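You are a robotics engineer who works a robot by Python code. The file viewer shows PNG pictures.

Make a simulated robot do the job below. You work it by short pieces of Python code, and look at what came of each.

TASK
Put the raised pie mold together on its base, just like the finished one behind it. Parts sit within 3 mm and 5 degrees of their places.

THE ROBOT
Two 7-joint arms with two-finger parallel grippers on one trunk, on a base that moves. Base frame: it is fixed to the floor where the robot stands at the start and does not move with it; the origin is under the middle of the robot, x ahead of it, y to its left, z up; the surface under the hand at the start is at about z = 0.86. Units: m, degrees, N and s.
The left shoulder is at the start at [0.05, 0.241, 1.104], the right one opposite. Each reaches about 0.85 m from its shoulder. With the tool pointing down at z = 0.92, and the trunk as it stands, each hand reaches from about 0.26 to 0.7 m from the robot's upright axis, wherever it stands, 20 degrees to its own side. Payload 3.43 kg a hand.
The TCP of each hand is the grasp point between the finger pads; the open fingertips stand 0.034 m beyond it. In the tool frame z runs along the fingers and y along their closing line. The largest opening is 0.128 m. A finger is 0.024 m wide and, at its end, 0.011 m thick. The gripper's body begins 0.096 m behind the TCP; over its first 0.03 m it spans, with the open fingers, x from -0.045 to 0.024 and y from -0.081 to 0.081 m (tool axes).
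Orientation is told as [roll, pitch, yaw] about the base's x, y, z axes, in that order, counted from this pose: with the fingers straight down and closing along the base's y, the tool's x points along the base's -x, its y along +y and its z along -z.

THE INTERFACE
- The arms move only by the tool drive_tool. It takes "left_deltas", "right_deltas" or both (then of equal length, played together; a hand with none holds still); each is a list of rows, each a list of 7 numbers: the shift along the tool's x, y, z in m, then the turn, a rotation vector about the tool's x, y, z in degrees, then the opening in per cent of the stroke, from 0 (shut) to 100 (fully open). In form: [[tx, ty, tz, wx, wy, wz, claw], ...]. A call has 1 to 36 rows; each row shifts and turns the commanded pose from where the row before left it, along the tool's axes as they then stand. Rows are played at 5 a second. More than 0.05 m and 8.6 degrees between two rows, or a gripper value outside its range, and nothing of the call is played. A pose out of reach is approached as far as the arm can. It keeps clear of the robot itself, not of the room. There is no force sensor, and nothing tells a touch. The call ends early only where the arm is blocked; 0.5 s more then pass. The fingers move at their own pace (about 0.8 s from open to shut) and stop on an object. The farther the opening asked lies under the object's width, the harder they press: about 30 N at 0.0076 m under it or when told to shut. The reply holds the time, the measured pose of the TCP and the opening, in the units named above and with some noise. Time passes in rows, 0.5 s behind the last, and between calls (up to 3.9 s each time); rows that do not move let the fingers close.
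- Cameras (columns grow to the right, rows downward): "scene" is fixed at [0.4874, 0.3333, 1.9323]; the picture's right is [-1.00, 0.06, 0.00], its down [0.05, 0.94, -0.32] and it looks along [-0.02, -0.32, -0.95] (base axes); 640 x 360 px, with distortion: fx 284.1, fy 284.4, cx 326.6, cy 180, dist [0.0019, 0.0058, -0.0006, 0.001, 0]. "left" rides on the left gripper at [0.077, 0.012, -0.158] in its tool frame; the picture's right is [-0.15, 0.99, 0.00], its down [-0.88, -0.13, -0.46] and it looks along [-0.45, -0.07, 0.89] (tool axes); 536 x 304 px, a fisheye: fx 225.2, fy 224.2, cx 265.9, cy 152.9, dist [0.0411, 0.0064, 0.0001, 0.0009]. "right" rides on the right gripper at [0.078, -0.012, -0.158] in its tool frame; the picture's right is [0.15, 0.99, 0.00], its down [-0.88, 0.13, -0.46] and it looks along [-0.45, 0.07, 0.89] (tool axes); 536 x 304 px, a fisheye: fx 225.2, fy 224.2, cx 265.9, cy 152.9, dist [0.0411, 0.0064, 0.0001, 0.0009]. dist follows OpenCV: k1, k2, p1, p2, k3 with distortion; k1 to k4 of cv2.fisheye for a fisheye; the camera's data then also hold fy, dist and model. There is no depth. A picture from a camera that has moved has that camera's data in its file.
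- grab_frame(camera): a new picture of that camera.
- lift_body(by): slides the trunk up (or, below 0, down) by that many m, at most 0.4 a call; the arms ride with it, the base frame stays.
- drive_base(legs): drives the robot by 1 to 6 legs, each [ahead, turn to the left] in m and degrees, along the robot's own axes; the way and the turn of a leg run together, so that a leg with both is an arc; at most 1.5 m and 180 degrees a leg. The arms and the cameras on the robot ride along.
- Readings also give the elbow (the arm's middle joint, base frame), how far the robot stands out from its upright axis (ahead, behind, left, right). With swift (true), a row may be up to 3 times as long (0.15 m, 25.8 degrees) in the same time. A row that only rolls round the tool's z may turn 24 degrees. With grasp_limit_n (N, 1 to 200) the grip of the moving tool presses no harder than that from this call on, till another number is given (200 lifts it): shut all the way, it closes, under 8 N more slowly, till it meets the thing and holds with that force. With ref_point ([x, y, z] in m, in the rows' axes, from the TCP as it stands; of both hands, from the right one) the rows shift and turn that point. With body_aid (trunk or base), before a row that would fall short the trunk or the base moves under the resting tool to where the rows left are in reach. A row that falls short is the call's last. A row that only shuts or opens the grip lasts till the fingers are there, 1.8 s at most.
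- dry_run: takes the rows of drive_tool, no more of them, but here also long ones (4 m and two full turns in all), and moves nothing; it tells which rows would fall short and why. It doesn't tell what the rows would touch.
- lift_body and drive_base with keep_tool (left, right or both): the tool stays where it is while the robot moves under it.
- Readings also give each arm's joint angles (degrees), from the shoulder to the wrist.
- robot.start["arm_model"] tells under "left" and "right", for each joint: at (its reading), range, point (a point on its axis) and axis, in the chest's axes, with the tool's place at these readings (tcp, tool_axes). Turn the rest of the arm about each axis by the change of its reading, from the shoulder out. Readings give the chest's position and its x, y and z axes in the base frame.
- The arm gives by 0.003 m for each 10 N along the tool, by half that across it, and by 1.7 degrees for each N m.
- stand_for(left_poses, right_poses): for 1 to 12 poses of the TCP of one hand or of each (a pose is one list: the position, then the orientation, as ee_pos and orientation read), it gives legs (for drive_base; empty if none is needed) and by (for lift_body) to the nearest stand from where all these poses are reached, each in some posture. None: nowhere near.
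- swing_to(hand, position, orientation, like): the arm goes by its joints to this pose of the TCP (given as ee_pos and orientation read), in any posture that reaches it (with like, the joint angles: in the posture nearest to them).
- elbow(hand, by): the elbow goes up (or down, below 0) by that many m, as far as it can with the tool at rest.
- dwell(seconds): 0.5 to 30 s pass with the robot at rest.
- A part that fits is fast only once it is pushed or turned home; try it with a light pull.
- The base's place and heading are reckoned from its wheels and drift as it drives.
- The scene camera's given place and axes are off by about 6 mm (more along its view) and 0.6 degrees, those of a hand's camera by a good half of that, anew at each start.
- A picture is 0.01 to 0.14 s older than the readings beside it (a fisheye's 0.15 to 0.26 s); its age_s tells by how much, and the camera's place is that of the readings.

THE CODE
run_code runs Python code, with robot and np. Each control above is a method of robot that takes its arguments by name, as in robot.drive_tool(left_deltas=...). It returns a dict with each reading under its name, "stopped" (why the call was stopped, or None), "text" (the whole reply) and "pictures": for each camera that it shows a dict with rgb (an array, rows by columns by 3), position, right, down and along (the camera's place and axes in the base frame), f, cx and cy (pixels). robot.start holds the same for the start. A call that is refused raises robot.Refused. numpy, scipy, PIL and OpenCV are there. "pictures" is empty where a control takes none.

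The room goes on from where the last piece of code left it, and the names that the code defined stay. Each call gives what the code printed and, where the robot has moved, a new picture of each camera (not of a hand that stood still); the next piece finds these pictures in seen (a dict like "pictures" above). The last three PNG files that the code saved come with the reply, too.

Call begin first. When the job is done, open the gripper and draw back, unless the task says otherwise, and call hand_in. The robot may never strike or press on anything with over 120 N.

Request:
begin()

```text
The code runs in /workdir/runs/start0.
time: 0.0
left_ee_pos: [0.3713, 0.0197, 1.1373]
left_orientation: [0.0, 0.0, 0.1]
left_finger_gap: 0.1276
left_joint angles: [114.5, 11.6, -69.5, 85.7, -65.4, 115.2, -95.7]
left_elbow: [0.3289, 0.284, 1.2377]
right_ee_pos: [0.3485, -0.3698, 1.0758]
right_orientation: [0.0, 0.0, -0.1]
right_finger_gap: 0.1282
right_joint angles: [-5.8, 120.1, 27.0, 109.2, 125.1, -96.9, 30.2]
right_elbow: [0.0843, -0.5025, 1.2654]
trunk travel left (down, up): [-0.275, 0.126]
robot x, y, heading: [-0.0017, 0.0015, -0.1]
stands out: [0.417, 0.28, 0.351, 0.578]
chest position: [-0.0001, -0.0004, 1.1044]
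chest axes: [[1.0, 0.0, 0.0], [0.0, 1.0, 0.0], [0.0, 0.0, 1.0]]
at 0 s; pictures: scene, right, left
```

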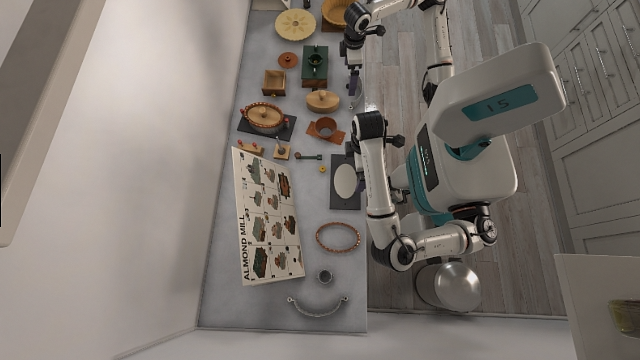

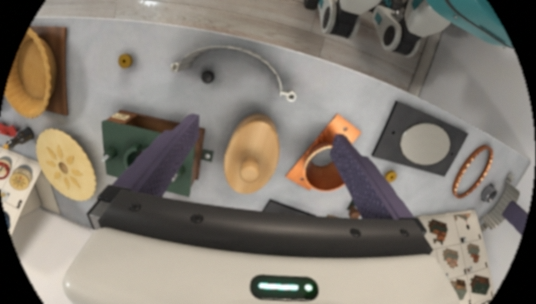

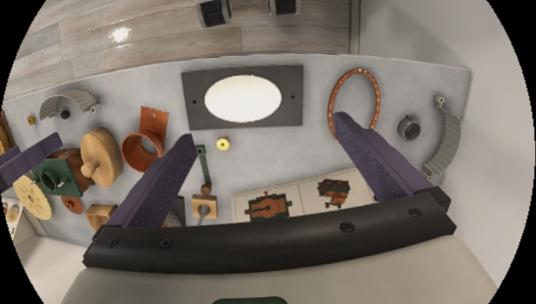

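```python
from PIL import Image
import cv2
print(robot.start.keys())
for k,v in robot.start['pictures'].items():
    print(k,{a:(b if a!='rgb' else b.shape) for a,b in v.items()})
def up(im,box,s,name):
    Image.fromarray(im).crop(box).resize(((box[2]-box[0])*s,(box[3]-box[1])*s),Image.BICUBIC).save(name)
P=robot.start['pictures']
up(P['scene']['rgb'],(200,0,420,180),6,'a.png')
up(P['scene']['rgb'],(200,160,420,340),6,'b.png')
print(robot.start['arm_model'])
```

```text
dict_keys(['stopped', 'text', 'time', 'left_ee_pos', 'left_orientation', 'left_finger_gap', 'left_joint angles', 'left_elbow', 'right_ee_pos', 'right_orientation', 'right_finger_gap', 'right_joint angles', 'right_elbow', 'trunk travel left (down, up)', 'robot x, y, heading', 'stands out', 'chest position', 'chest axes', 'pictures', 'arm_model'])
scene {'position': array([0.4874, 0.3333, 1.9323]), 'right': array([-0.9983,  0.0576,  0.    ]), 'down': array([ 0.0545,  0.9443, -0.3244]), 'along': array([-0.0187, -0.3239, -0.9459]), 'f': 284.1, 'cx': 326.6, 'cy': 180.0, 'fy': 284.4, 'dist': array([ 0.0019,  0.0058, -0.0006,  0.001 ,  0.    ]), 'model': 'radial', 'age_s': 0.084, 'rgb': (360, 640, 3)}
right {'position': array([ 0.2706, -0.3812,  1.2342]), 'right': array([-1.451e-01,  9.894e-01,  1.000e-04]), 'down': array([0.8803, 0.1291, 0.4566]), 'along': array([ 0.4518,  0.0664, -0.8897]), 'f': 225.2, 'cx': 265.9, 'cy': 152.9, 'fy': 224.2, 'dist': array([0.0411, 0.0064, 0.0001, 0.0009]), 'model': 'fisheye', 'age_s': 0.189, 'rgb': (304, 536, 3)}
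left {'position': array([0.2941, 0.0325, 1.2955]), 'right': array([1.471e-01, 9.892e-01, 7.000e-04]), 'down': array([ 0.881 , -0.1313,  0.4545]), 'along': array([ 0.4496, -0.0662, -0.8907]), 'f': 225.2, 'cx': 265.9, 'cy': 152.9, 'fy': 224.2, 'dist': array([0.0411, 0.0064, 0.0001, 0.0009]), 'model': 'fisheye', 'age_s': 0.174, 'rgb': (304, 536, 3)}
{'left': {'at': [114.51, 11.55, -69.52, 85.74, -65.42, 115.16, -95.74], 'range': [[-66.0, 170.0], [-23.0, 147.0], [-147.0, 147.0], [2.0, 144.0], [-164.0, 164.0], [-115.0, 115.0], [-172.0, 172.0]], 'point': [[0.05, 0.1767, 0.0], [0.05, 0.2411, 0.0], [0.1329, 0.2598, 0.0378], [0.3269, 0.2849, 0.1339], [0.3534, 0.2038, 0.1823], [0.3721, 0.0201, 0.269], [0.3721, 0.0201, 0.214]], 'axis': [[0.0, -1.0, 0.0], [-0.4148, 0.0, 0.9099], [-0.8915, -0.2003, -0.4064], [0.4524, -0.3429, -0.8233], [-0.0917, 0.9004, -0.4253], [0.9949, 0.1009, -0.0007], [0.0007, 0.0002, 1.0]], 'slides': [False, False, False, False, False, False, False], 'tcp': [0.3719, 0.0201, 0.033], 'tool_axes': [[-1.0, -0.0009, 0.0007], [-0.0009, 1.0, -0.0002], [-0.0007, -0.0002, -1.0]]}, 'right': {'at': [-5.75, 120.12, 26.95, 109.17, 125.05, -96.88, 30.25], 'range': [[-66.0, 170.0], [-23.0, 147.0], [-147.0, 147.0], [2.0, 144.0], [-164.0, 164.0], [-115.0, 115.0], [-172.0, 172.0]], 'point': [[0.05, -0.1768, 0.0], [0.05, -0.2412, 0.0], [0.0547, -0.3216, 0.0464], [0.0841, -0.5047, 0.1608], [0.1736, -0.4717, 0.1837], [0.3487, -0.3699, 0.2082], [0.3487, -0.3699, 0.1532]], 'axis': [[0.0, -1.0, 0.0], [-0.995, 0.0, 0.1002], [0.0503, -0.8649, 0.4993], [-0.3737, 0.4474, 0.8126], [0.8583, 0.4988, 0.1201], [0.5025, -0.8646, 0.0003], [0.0003, -0.0001, -1.0]], 'slides': [False, False, False, False, False, False, False], 'tcp': [0.3487, -0.3699, -0.0278], 'tool_axes': [[-1.0, 0.0015, -0.0003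], [0.0015, 1.0, -0.0001], [0.0003, -0.0001, -1.0]]}}
at 0 s; pictures: a.png, b.png
```

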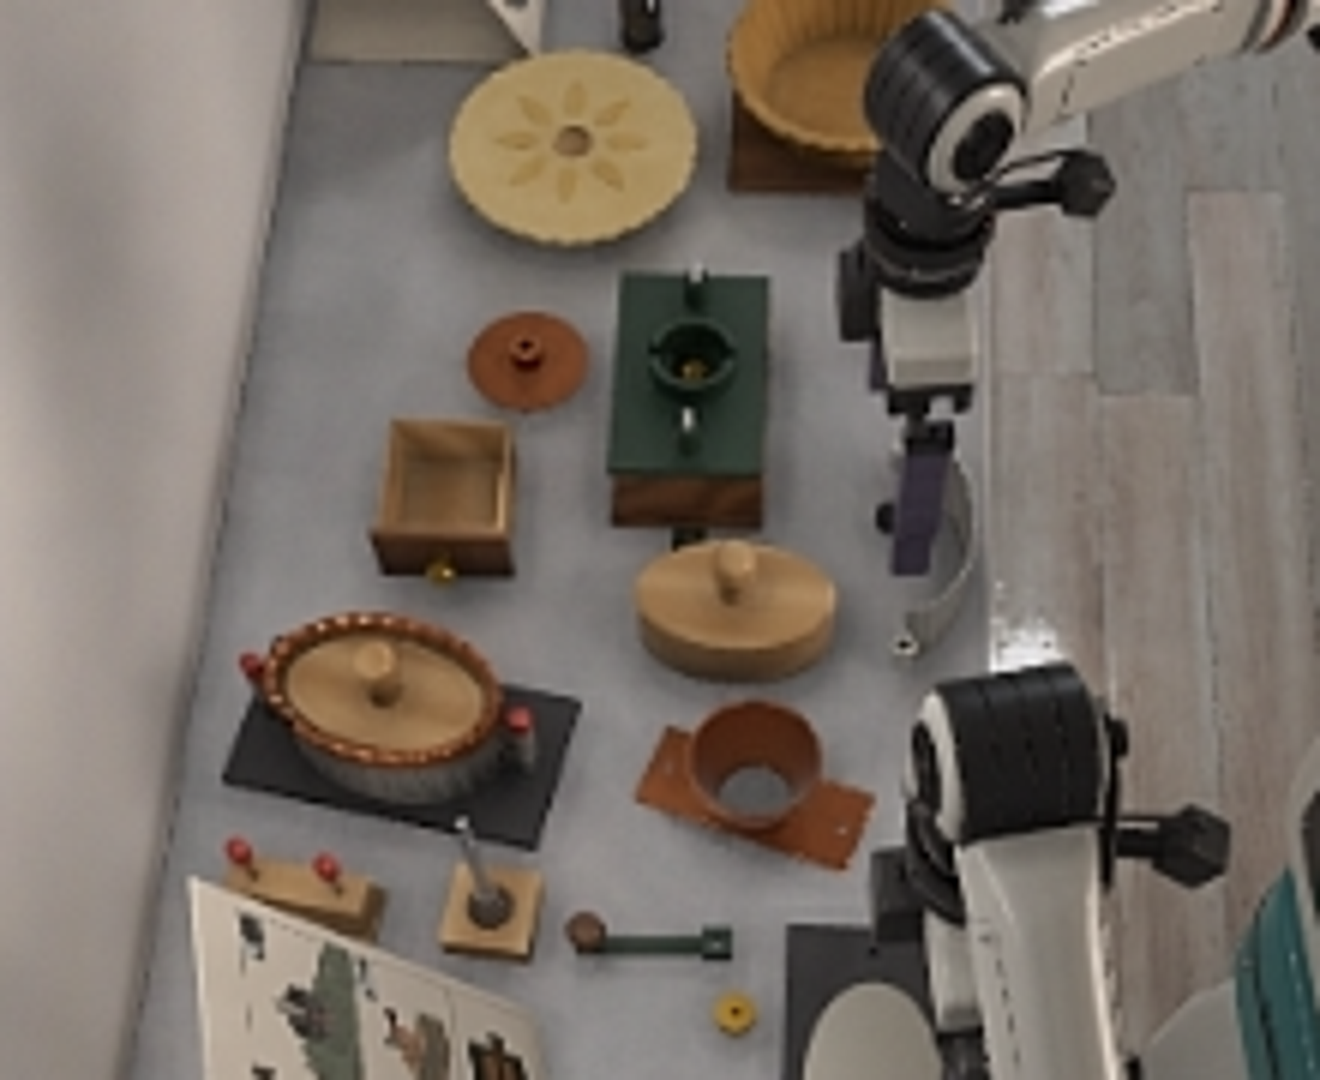

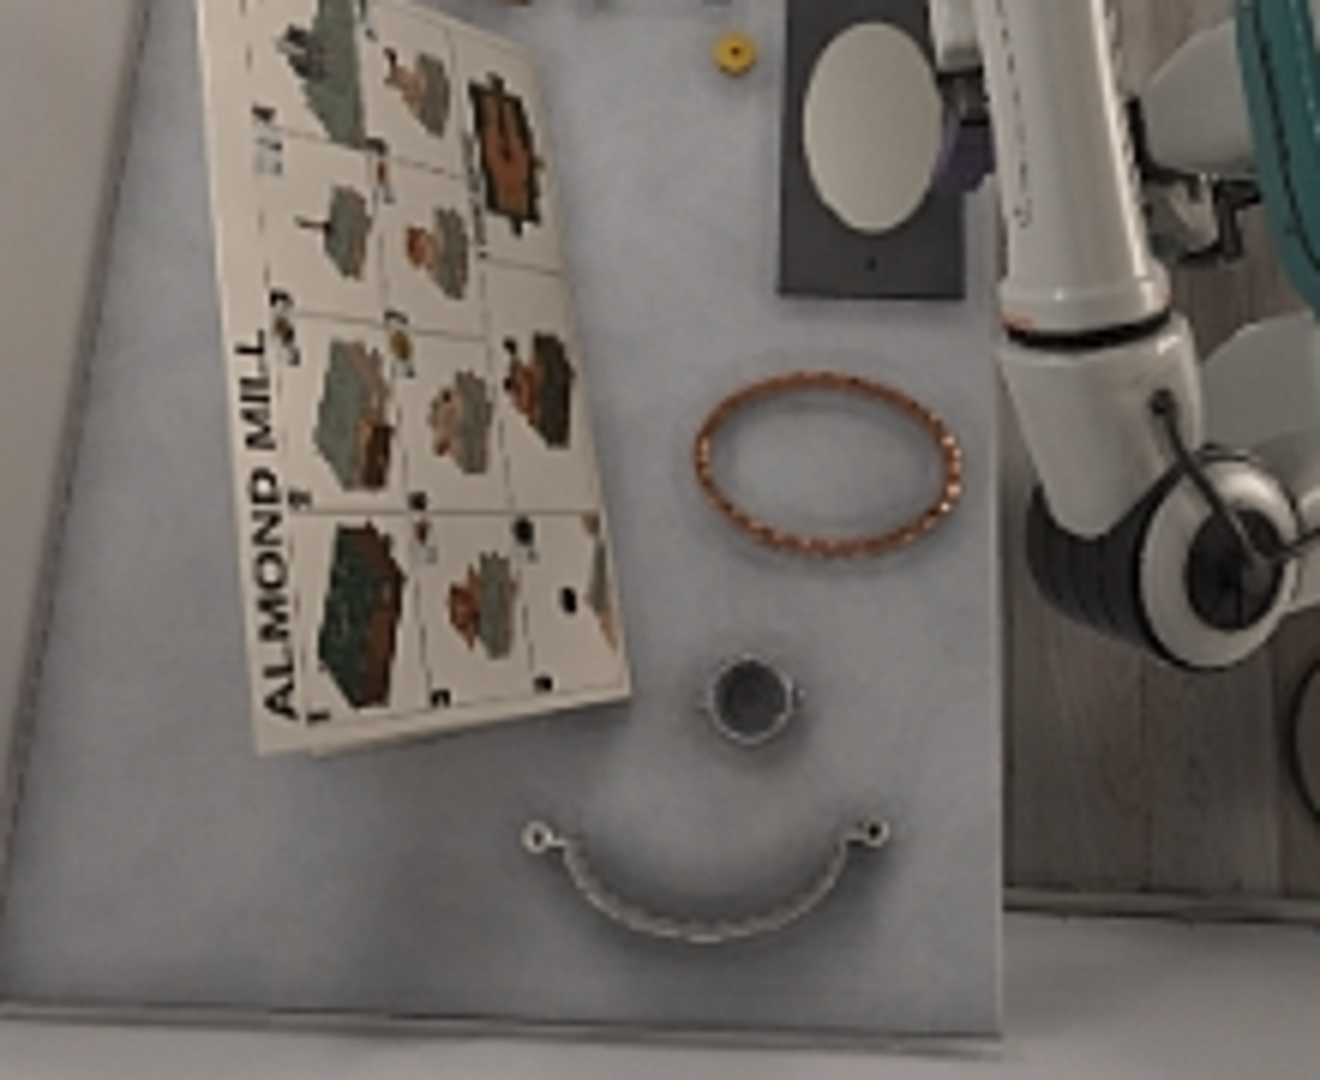

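```python
from scipy.spatial.transform import Rotation as Rot
R0=np.diag([-1.,1,-1])
def Rof(o): return Rot.from_euler('xyz',o,degrees=True).as_matrix()@R0
def oof(R): return Rot.from_matrix(R@R0.T).as_euler('xyz',degrees=True)
def K(c): return np.array([[c['f'],0,c['cx']],[0,c['fy'],c['cy']],[0,0,1.]])
def CR(c):
    M=np.array([c['right'],c['down'],c['along']],float).T
    u,s,vt=np.linalg.svd(M); return u@vt
def rays(c,px):
    px=np.array(px,float).reshape(-1,1,2)
    if c['model']=='fisheye': n=cv2.fisheye.undistortPoints(px,K(c),np.array(c['dist'],float))
    else: n=cv2.undistortPoints(px,K(c),np.array(c['dist'],float))
    n=n.reshape(-1,2); d=np.c_[n,np.ones(len(n))]@CR(c).T
    return d/np.linalg.norm(d,axis=1)[:,None]
def onz(c,px,z):
    d=rays(c,px); p=np.array(c['position']); return p+d*((z-p[2])/d[:,2])[:,None]
def proj(c,X):
    X=np.array(X,float).reshape(-1,3); Y=(X-np.array(c['position']))@CR(c)
    if c['model']=='fisheye':
        r=np.hypot(Y[:,0],Y[:,1])+1e-12; th=np.arctan2(r,Y[:,2]); k=c['dist']
        td=th*(1+k[0]*th**2+k[1]*th**4+k[2]*th**6+k[3]*th**8)
        return np.c_[c['f']*td*Y[:,0]/r+c['cx'],c['fy']*td*Y[:,1]/r+c['cy']]
    return cv2.projectPoints(Y,np.zeros(3),np.zeros(3),K(c),np.array(c['dist'],float))[0].reshape(-1,2)
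def tri(obs):
    A=np.zeros((3,3));b=np.zeros(3)
    for c,px in obs:
        d=rays(c,px)[0];M=np.eye(3)-np.outer(d,d);A+=M;b+=M@np.array(c['position'])
    X=np.linalg.solve(A,b)
    return X,[np.round(proj(c,X)[0]-np.array(px),1) for c,px in obs]
def ortho(c,cen,half,z,res=0.0005,name=None,grid=0.02):
    # top view: up = +x, left = +y
    if np.isscalar(half): half=(half,half)
    xs=np.arange(cen[0]+half[0],cen[0]-half[0],-res); ys=np.arange(cen[1]+half[1],cen[1]-half[1],-res)
    Xg,Yg=np.meshgrid(xs,ys,indexing='ij')
    uv=proj(c,np.c_[Xg.ravel(),Yg.ravel(),np.full(Xg.size,z)]).astype(np.float32)
    im=cv2.remap(c['rgb'],uv[:,0].reshape(Xg.shape),uv[:,1].reshape(Xg.shape),cv2.INTER_CUBIC)
    im=np.ascontiguousarray(im)
    if grid:
        for x in np.arange(np.ceil(xs[-1]/grid),np.floor(xs[0]/grid)+1)*grid:
            r=int(round((xs[0]-x)/res)); cv2.line(im,(0,r),(10,r),(255,255,0),1); cv2.putText(im,'%.2f'%x,(12,r+4),0,0.38,(255,255,0),1)
            for y in np.arange(np.ceil(ys[-1]/grid),np.floor(ys[0]/grid)+1)*grid:
                cv2.circle(im,(int(round((ys[0]-y)/res)),r),1,(0,255,255),-1)
        for y in np.arange(np.ceil(ys[-1]/grid),np.floor(ys[0]/grid)+1)*grid:
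            q=int(round((ys[0]-y)/res)); cv2.line(im,(q,0),(q,10),(255,255,0),1); cv2.putText(im,'%.2f'%y,(q-15,22),0,0.38,(255,255,0),1)
    if name: Image.fromarray(im).save(name)
    return im
np.set_printoptions(precision=4,suppress=True,linewidth=160)
S0=P['scene']
for n,px,z in [('base',(345,181),.865),('ring',(338,237),.87),('wallL',(317,312),.91),('model',(265,122),.88),('former',(322,99),.9),('pinA',(240,142),.94),('pinB',(254,145),.94),('wallR',(358,90),.9),('sign',(232,146),1.1)]:
    print(n,onz(S0,px,z))
ortho(S0,(0.58,-0.1),(0.35,0.7),0.86,0.001,'a.png',0.1);
```

```text
base [[ 0.3937 -0.0238  0.865 ]]
ring [[0.4372 0.1943 0.87  ]]
wallL [[0.5252 0.4382 0.91  ]]
model [[ 0.7108 -0.2993  0.88  ]]
former [[ 0.4657 -0.3846  0.9   ]]
pinA [[ 0.7936 -0.1808  0.94  ]]
pinB [[ 0.7391 -0.1648  0.94  ]]
wallR [[ 0.3086 -0.4208  0.9   ]]
sign [[ 0.7694 -0.085   1.1   ]]
at 0 s; pictures: a.png
```

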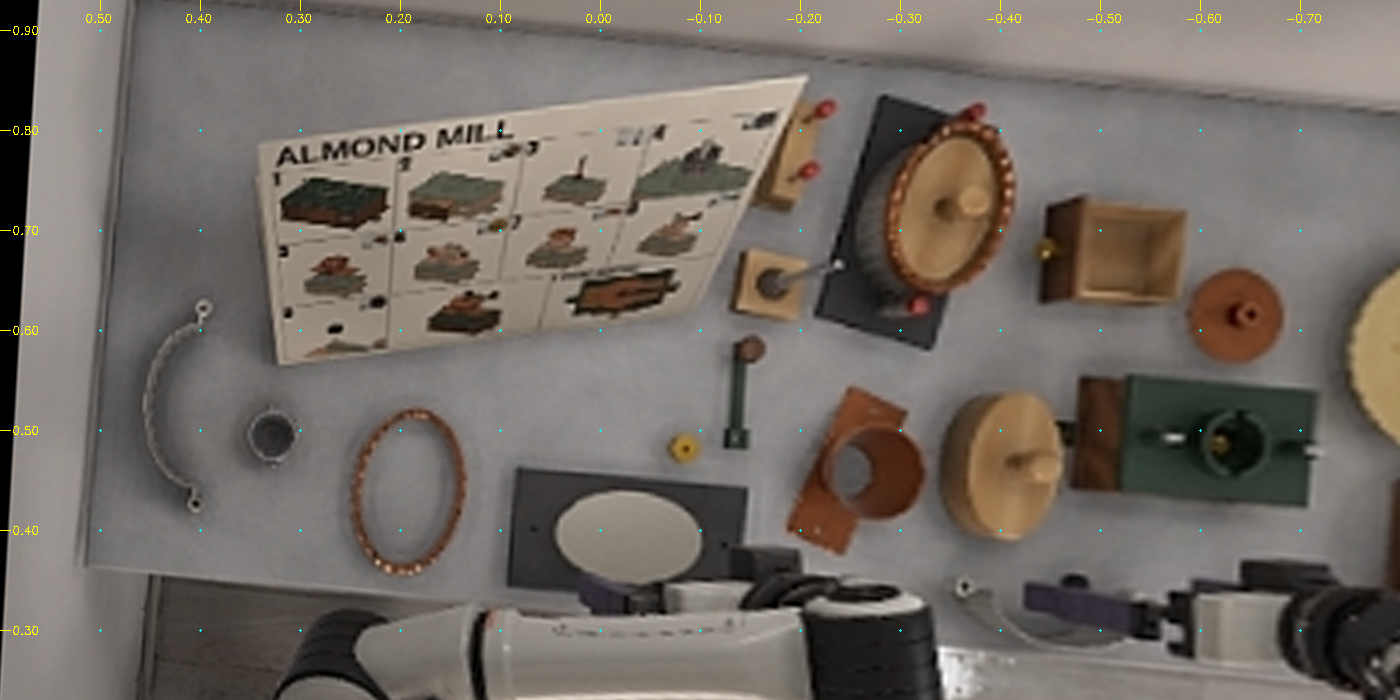

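```python
import time
ST={'r':robot.start}
CMD={h:[np.array(robot.start[h+'_ee_pos'],float),Rof(robot.start[h+'_orientation'])] for h in('left','right')}
GRIP={'left':100,'right':100}
def meas(h): r=ST['r']; return np.array(r[h+'_ee_pos'],float),Rof(r[h+'_orientation'])
def sync(h): CMD[h]=list(meas(h))
def rows_to(p0,Ra,p1,Rb,g,step=0.03,ang=7,n=None):
    rv=Rot.from_matrix(Ra.T@Rb).as_rotvec()
    if n is None: n=max(1,int(np.ceil(max(np.linalg.norm(p1-p0)/step,np.degrees(np.linalg.norm(rv))/ang)-1e-6)))
    rows=[];R=Ra.copy();dR=Rot.from_rotvec(rv/n).as_matrix()
    for i in range(n):
        rows.append([*map(float,R.T@((p1-p0)/n)),*map(float,np.degrees(rv/n)),float(g)]);R=R@dR
    return rows
def rep(h,r=None):
    r=r or ST['r']
    print(h,'t',r['time'],'pos',r[h+'_ee_pos'],'ori',r[h+'_orientation'],'gap',r[h+'_finger_gap'],'err mm',np.round((np.array(r[h+'_ee_pos'])-CMD[h][0])*1000,1),'stopped',r['stopped'])
def path(h,wps,g=None,step=0.03,ang=7,dry=False,quiet=False,**kw):
    # wps: list of (pos, ori or R or None)
    if g is None: g=GRIP[h]
    p,R=CMD[h];rows=[]
    for q,o in wps:
        q=p if q is None else np.array(q,float)
        Rn=R if o is None else (np.array(o) if np.ndim(o)==2 else Rof(o))
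        rows+=rows_to(p,R,q,Rn,g,step,ang);p,R=q,Rn
    if dry:
        r=robot.dry_run(**{h+'_deltas':rows[:36]});print(r['text']);return r
    for i in range(0,len(rows),36):
        r=robot.drive_tool(**{h+'_deltas':rows[i:i+36]},**kw);ST['r']=r
        if r['stopped']: break
    GRIP[h]=g
    if r['stopped']:
        print('STOPPED',r['text']);sync(h)
    else: CMD[h]=[p,R]
    if not quiet: rep(h)
    return r
def mv(h,q=None,o=None,**kw): return path(h,[(q,o)],**kw)
def rel(h,d,**kw): return mv(h,CMD[h][0]+np.array(d,float),**kw)
def grip(h,g,n=1,**kw):
    r=robot.drive_tool(**{h+'_deltas':[[0,0,0,0,0,0,float(g)]]*n},**kw);ST['r']=r;GRIP[h]=g;rep(h);return r
def gp(w): return w/0.128*100
def snap(cam):
    r=robot.grab_frame(camera=cam); return r['pictures'][cam]
def big(c,name,s=3,box=None,flip=True):
    im=Image.fromarray(c['rgb'])
    if box: im=im.crop(box)
    im=im.resize((im.width*s,im.height*s),Image.BICUBIC)
    if flip: im=im.rotate(180)
    im.save(name)
big(P['left'],'a.png');big(P['right'],'b.png')
```

```text
at 0 s; pictures: a.png, b.png
```

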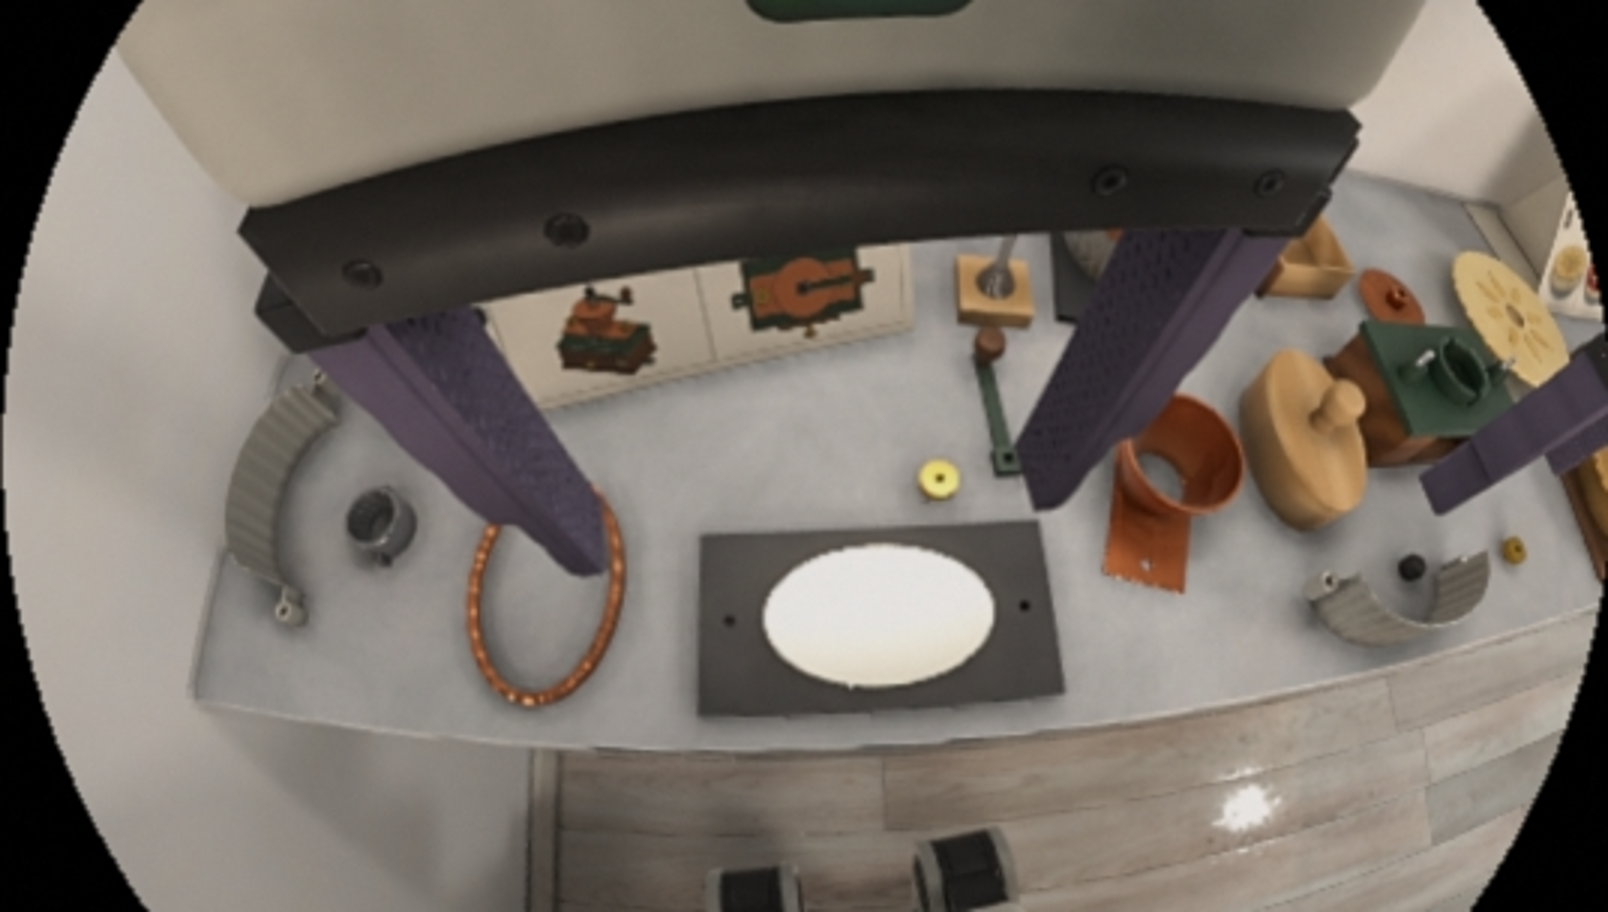

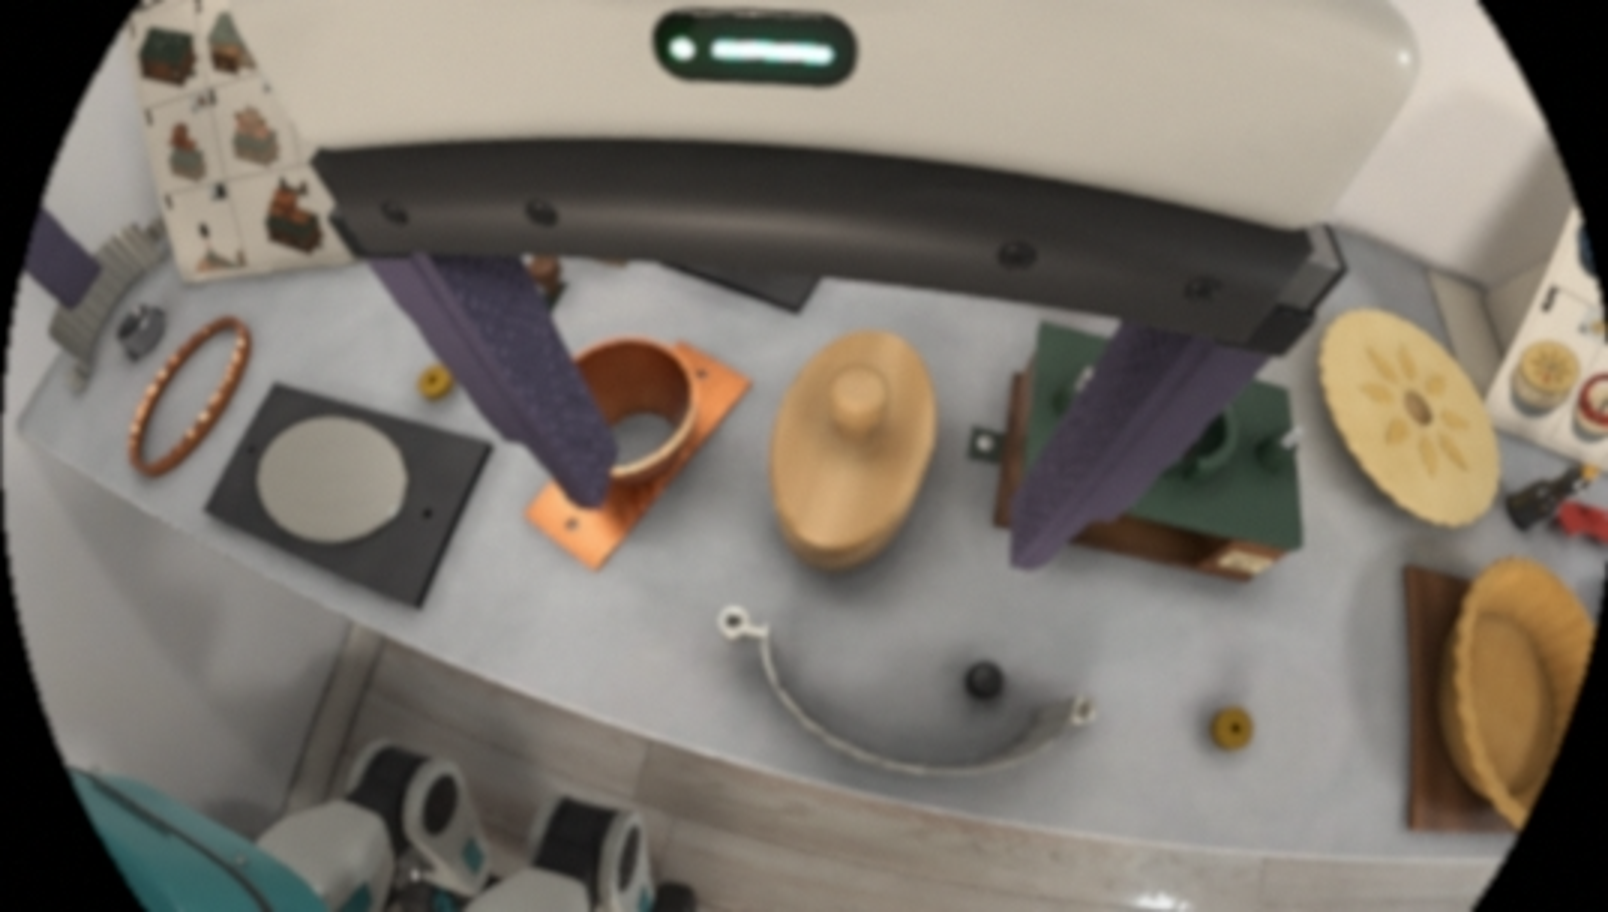

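```python
r=mv('right',[0.40,-0.35,1.11],[0,0,0])
r=mv('right',[0.62,-0.28,1.07],[0,-25,0])
V={}
V['m1']=snap('right');big(V['m1'],'a.png')
print(r['text'])
```

```text
right t 1.1 pos [0.402, -0.3491, 1.1105] ori [0.1, 0.3, -0.2] gap 0.1282 err mm [2.  0.9 0.5] stopped None
right t 3.3 pos [0.6186, -0.2796, 1.0706] ori [0.0, -25.0, -0.2] gap 0.1282 err mm [-1.4  0.4  0.6] stopped None
time: 3.3
left_ee_pos: [0.3711, 0.0197, 1.1374]
left_orientation: [0.0, 0.0, 0.0]
left_finger_gap: 0.1276
left_joint angles: [114.5, 11.5, -69.5, 85.7, -65.4, 115.2, -95.7]
left_elbow: [0.3289, 0.284, 1.2377]
right_ee_pos: [0.6186, -0.2796, 1.0706]
right_orientation: [0.0, -25.0, -0.2]
right_finger_gap: 0.1282
right_joint angles: [-45.1, 145.2, 48.5, 76.7, 114.6, -66.4, 30.8]
right_elbow: [0.2453, -0.4061, 1.2808]
right joints allow a turn about the tool's z of: [140.0, -200.0]
trunk travel left (down, up): [-0.275, 0.126]
robot x, y, heading: [-0.0017, 0.0015, -0.1]
stands out: [0.644, 0.28, 0.351, 0.48]
chest position: [-0.0003, -0.0003, 1.1043]
chest axes: [[1.0, 0.0, 0.0002], [0.0, 1.0, -0.0001], [-0.0002, 0.0001, 1.0]]
at 3 s; pictures: scene, right, a.png
```

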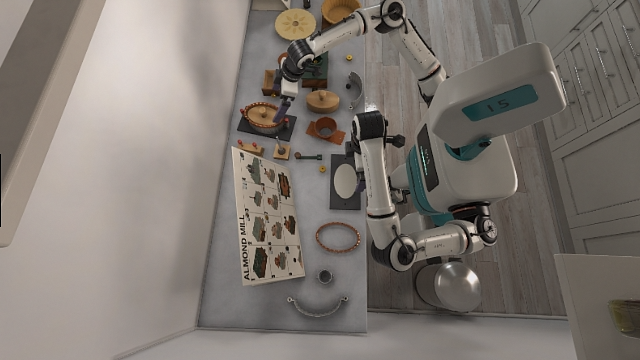

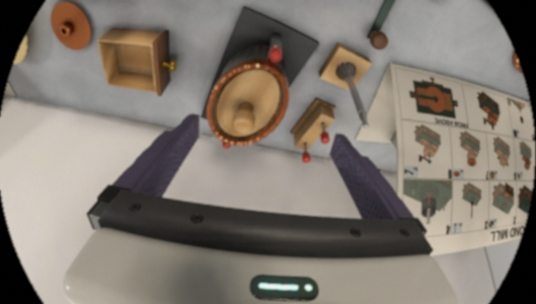

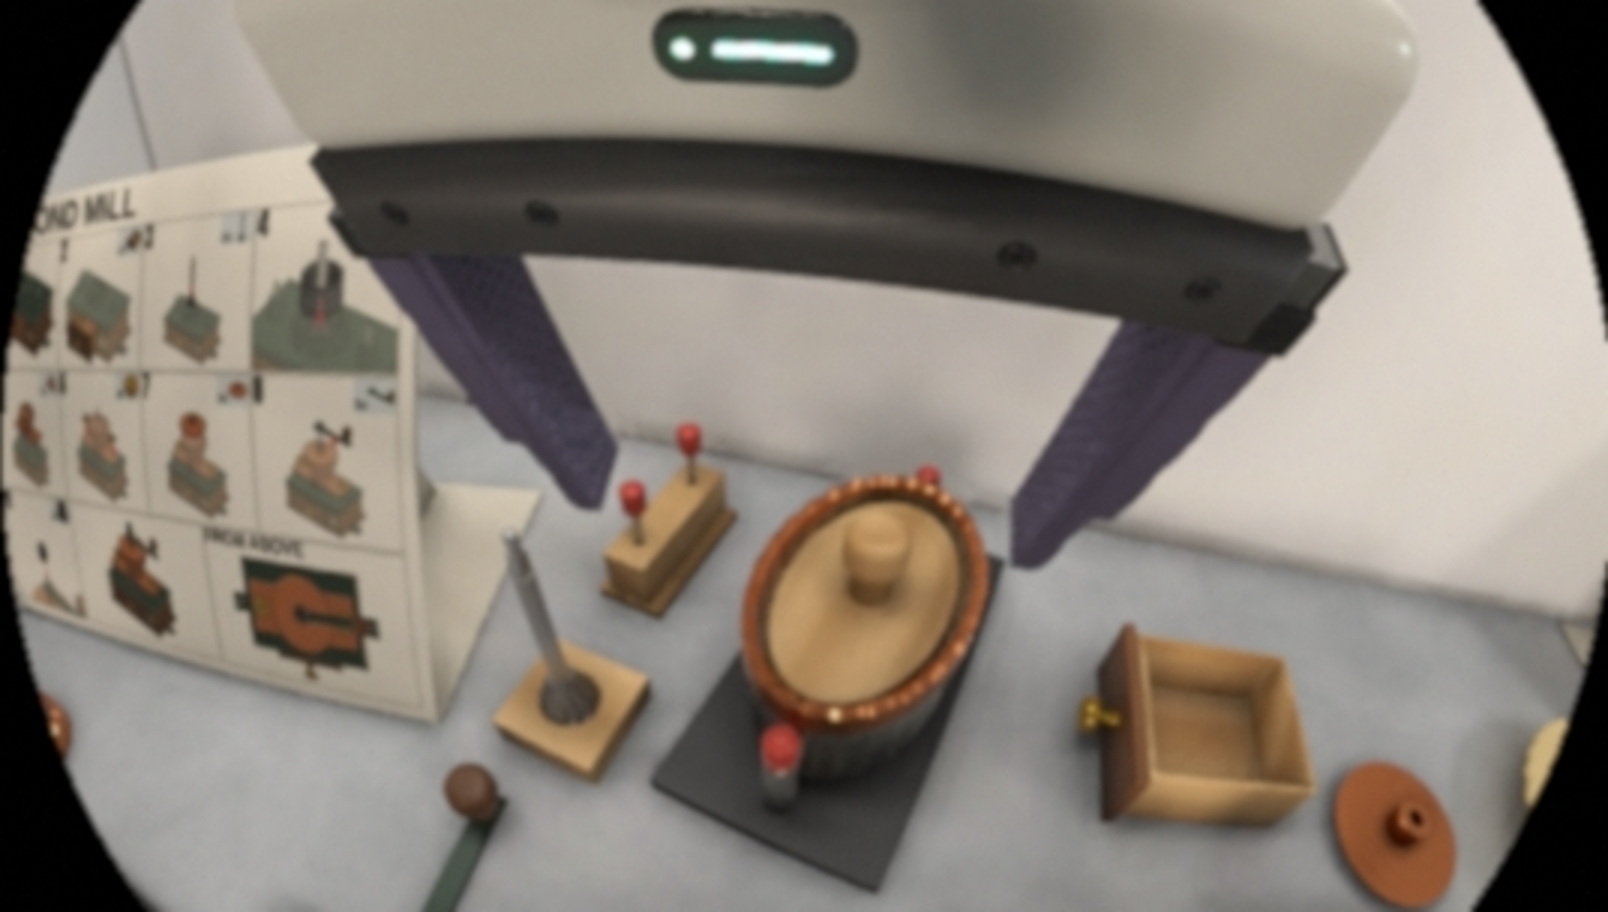

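```python
r=mv('right',[0.60,-0.28,1.02],[0,-45,0])
V['m2']=snap('right');big(V['m2'],'a.png',6,(170,20,380,180))
print(r['text'])
```

```text
right t 4.6 pos [0.5994, -0.2796, 1.0204] ori [-0.1, -45.0, 0.1] gap 0.1282 err mm [-0.6  0.4  0.4] stopped None
time: 4.6
left_ee_pos: [0.3714, 0.0197, 1.1372]
left_orientation: [0.0, 0.1, 0.1]
left_finger_gap: 0.1276
left_joint angles: [114.5, 11.6, -69.5, 85.7, -65.4, 115.2, -95.7]
left_elbow: [0.3289, 0.284, 1.2377]
right_ee_pos: [0.5994, -0.2796, 1.0204]
right_orientation: [-0.1, -45.0, 0.1]
right_finger_gap: 0.1282
right_joint angles: [-38.5, 134.2, 37.6, 107.3, 77.9, -43.2, 64.5]
right_elbow: [0.2008, -0.454, 1.2703]
right joints allow a turn about the tool's z of: [110.0, -240.0]
trunk travel left (down, up): [-0.275, 0.126]
robot x, y, heading: [-0.0017, 0.0015, -0.1]
stands out: [0.632, 0.28, 0.351, 0.53]
chest position: [-0.0001, -0.0004, 1.1044]
chest axes: [[1.0, 0.0, 0.0], [0.0, 1.0, 0.0], [0.0, 0.0, 1.0]]
at 5 s; pictures: scene, right, a.png
```

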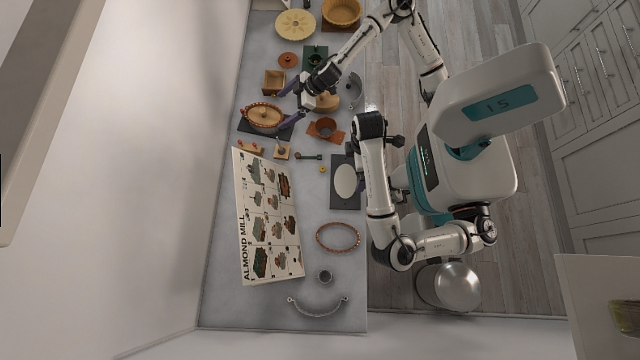

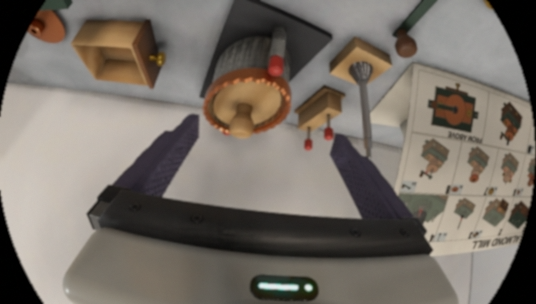

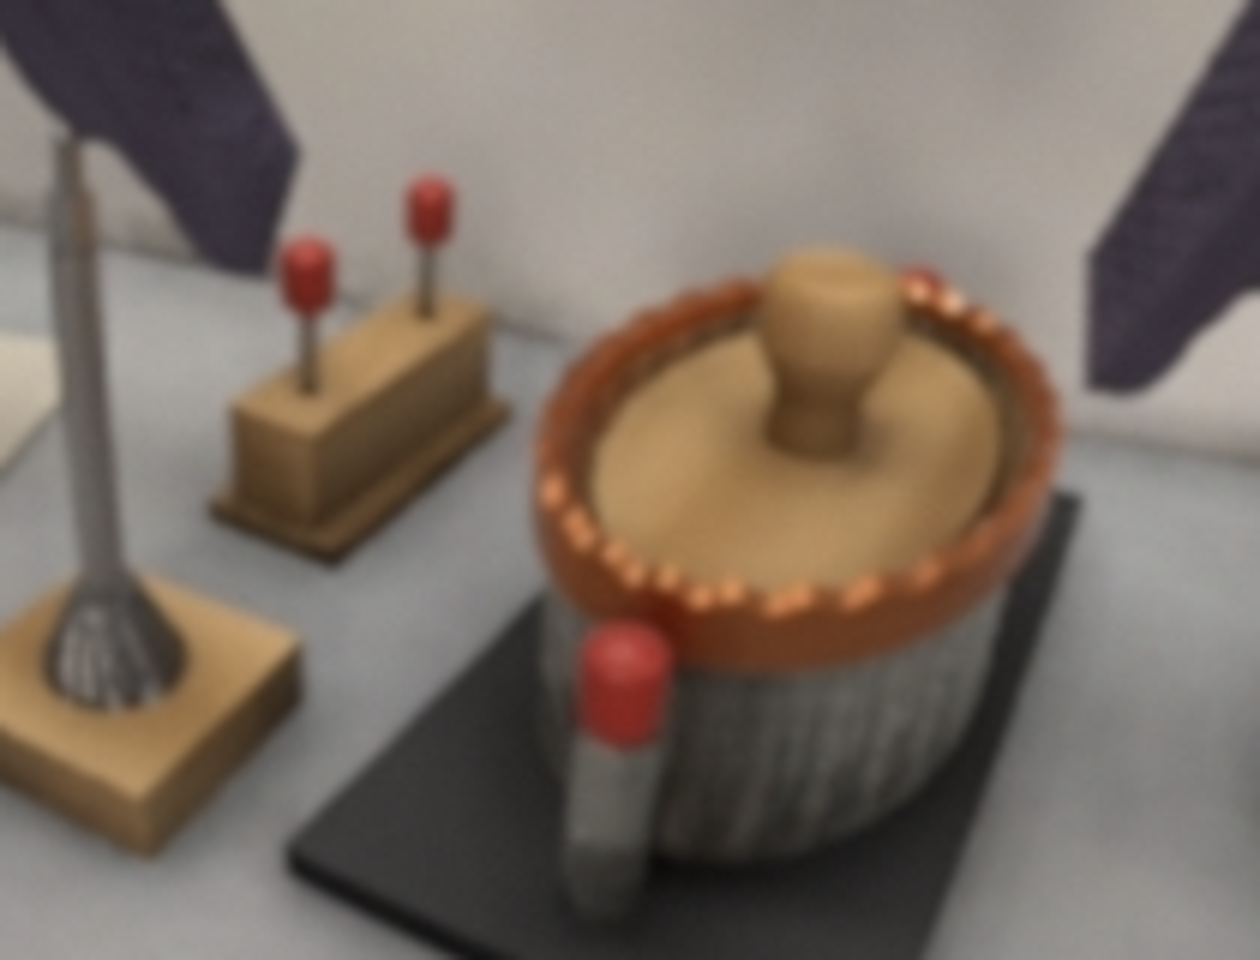

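```python
r=mv('right',[0.60,-0.30,1.07],[0,-45,0])
r=mv('right',[0.66,-0.38,1.05],[0,-45,55],dry=True)
```

```text
right t 5.4 pos [0.5997, -0.3019, 1.0693] ori [-0.1, -44.8, 0.1] gap 0.1282 err mm [-0.3 -1.9 -0.7] stopped None
every row is in reach
at 5 s; pictures: scene, right
```

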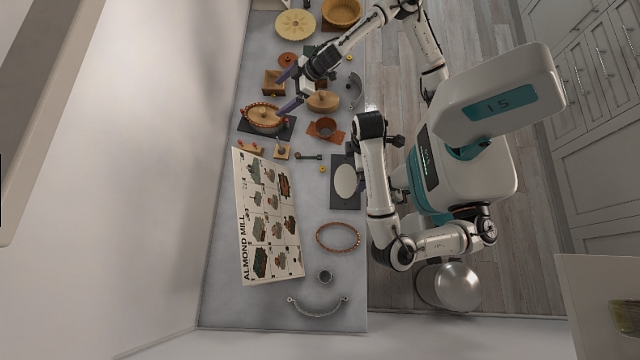

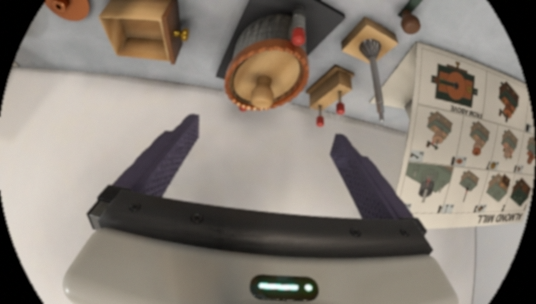

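```python
r=mv('right',[0.66,-0.38,1.05],[0,-45,55])
r=mv('right',[0.66,-0.38,1.02],[0,-42,55])
V['m3']=snap('right');big(V['m3'],'a.png',5,(130,0,410,170))
print(r['text'])
```

```text
right t 7.5 pos [0.6592, -0.3812, 1.0496] ori [-0.1, -45.0, 55.4] gap 0.1282 err mm [-0.8 -1.2 -0.4] stopped None
right t 8.2 pos [0.6587, -0.3806, 1.018] ori [0.2, -42.2, 54.8] gap 0.1282 err mm [-1.3 -0.6 -2. ] stopped None
time: 8.2
left_ee_pos: [0.3711, 0.0196, 1.1374]
left_orientation: [0.0, 0.0, 0.0]
left_finger_gap: 0.1276
left_joint angles: [114.3, 11.7, -69.6, 86.1, -65.5, 115.0, -95.6]
left_elbow: [0.3261, 0.2858, 1.2403]
right_ee_pos: [0.6587, -0.3806, 1.018]
right_orientation: [0.2, -42.2, 54.8]
right_finger_gap: 0.1282
right_joint angles: [-67.5, 138.0, 50.5, 37.1, 158.6, -73.7, -71.8]
right_elbow: [0.2744, -0.4388, 1.1862]
right joints allow a turn about the tool's z of: [240.0, -100.0]
trunk travel left (down, up): [-0.275, 0.126]
robot x, y, heading: [-0.0017, 0.0015, -0.1]
stands out: [0.739, 0.28, 0.351, 0.568]
chest position: [-0.0, 0.0003, 1.1058]
chest axes: [[1.0, 0.0, 0.0002], [0.0, 1.0, 0.0001], [-0.0002, -0.0001, 1.0]]
at 8 s; pictures: scene, right, a.png
```

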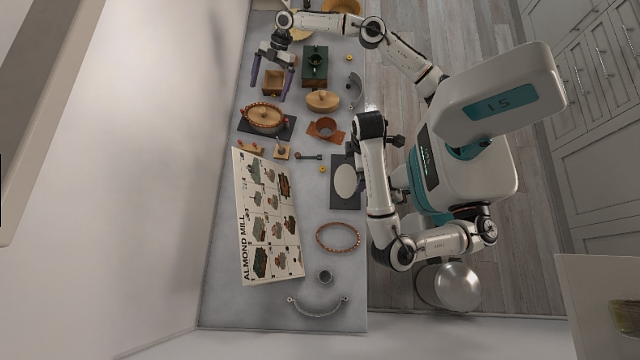

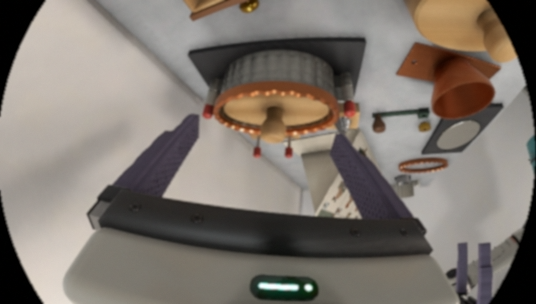

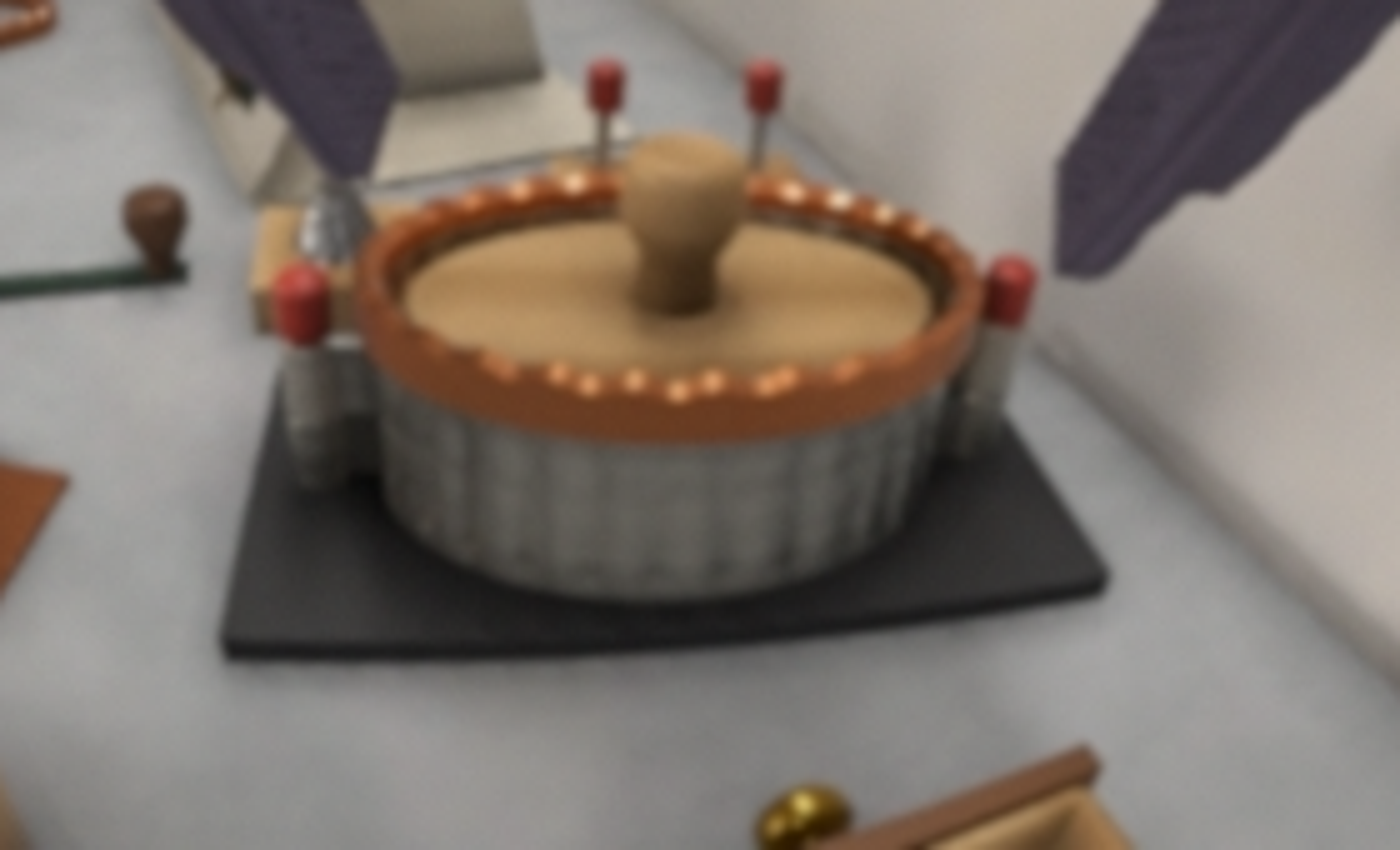

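```python
r=path('right',[([0.64,-0.38,1.09],[0,-42,55]),([0.50,-0.40,1.10],[0,-10,10]),([0.36,-0.44,1.08],[0,0,0]),([0.35,-0.44,1.0],[0,0,0])])
V['r1']=snap('right');big(V['r1'],'a.png',3)
r=mv('left',[0.42,0.30,1.12],[0,0,0],dry=True)
r=path('left',[([0.42,0.30,1.12],[0,0,0]),([0.46,0.38,1.05],[0,0,40])],dry=True)
```

```text
right t 12.5 pos [0.35, -0.441, 0.9994] ori [0.0, 0.0, 0.0] gap 0.1282 err mm [ 0.  -1.  -0.6] stopped None
every row is in reach
every row is in reach
at 12 s; pictures: scene, right, a.png
```

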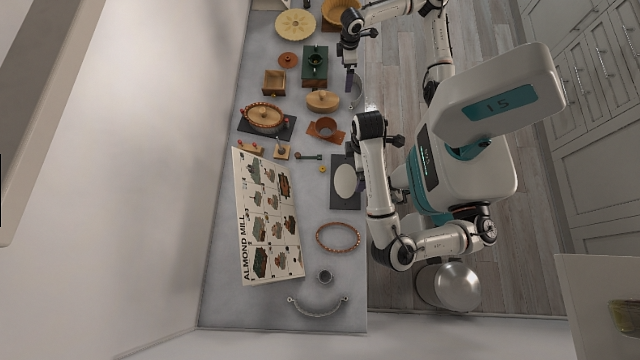

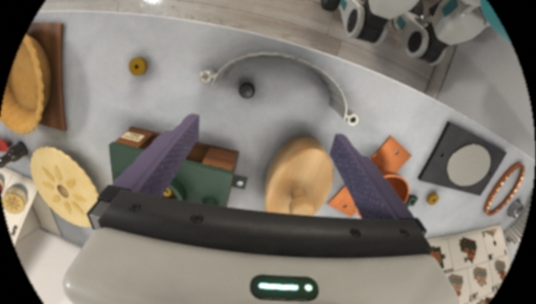

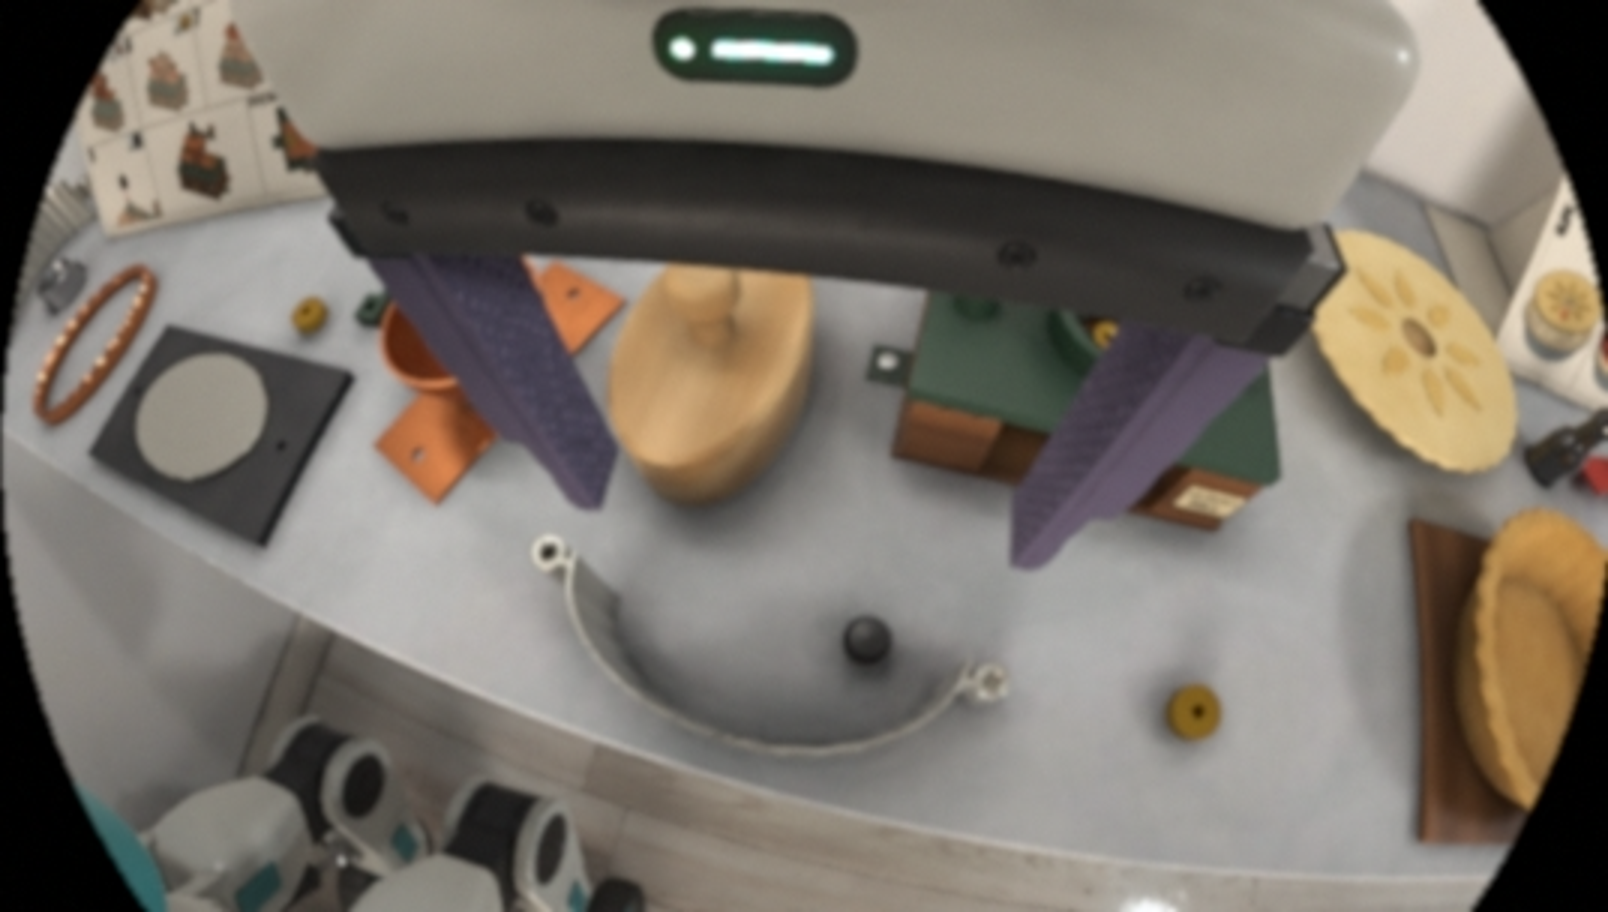

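```python
def el(h):
    r=ST['r'];print('  elbow',r[h+'_elbow'],'q',r[h+'_joint angles'],'out',r['stands out'],'chest',r['chest position'])
r=mv('left',[0.42,0.02,1.06],[0,0,0]);el('left')
V['b1']=snap('left');big(V['b1'],'a.png',3)
r=mv('left',[0.44,0.12,1.06],[0,0,0]);el('left')
V['b2']=snap('left')
r=mv('left',[0.46,0.20,1.06],[0,0,0]);el('left')
V['b3']=snap('left');big(V['b3'],'b.png',3)
```

```text
left t 13.7 pos [0.4192, 0.0211, 1.0588] ori [0.0, 0.1, 0.0] gap 0.1276 err mm [-0.8  1.1 -1.2] stopped None
  elbow [0.3315, 0.2994, 1.2269] q [113.7, 14.4, -85.1, 86.6, -67.2, 101.7, -104.4] out [0.464, 0.28, 0.358, 0.597] chest [0.0007, 0.0008, 1.1038]
left t 14.9 pos [0.4404, 0.1212, 1.0583] ori [-0.1, 0.0, 0.0] gap 0.1276 err mm [ 0.4  1.2 -1.7] stopped None
  elbow [0.3012, 0.3795, 1.225] q [115.5, 30.0, -89.3, 92.5, -66.9, 102.0, -114.9] out [0.486, 0.28, 0.439, 0.597] chest [0.0008, 0.0007, 1.1046]
left t 16.0 pos [0.4592, 0.2015, 1.0596] ori [-0.1, 0.0, 0.0] gap 0.1276 err mm [-0.8  1.5 -0.4] stopped None
  elbow [0.2763, 0.4262, 1.2102] q [115.3, 39.9, -90.4, 91.5, -69.5, 105.0, -125.7] out [0.508, 0.28, 0.487, 0.597] chest [0.0008, 0.0007, 1.1044]
at 16 s; pictures: scene, left, a.png, b.png
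```

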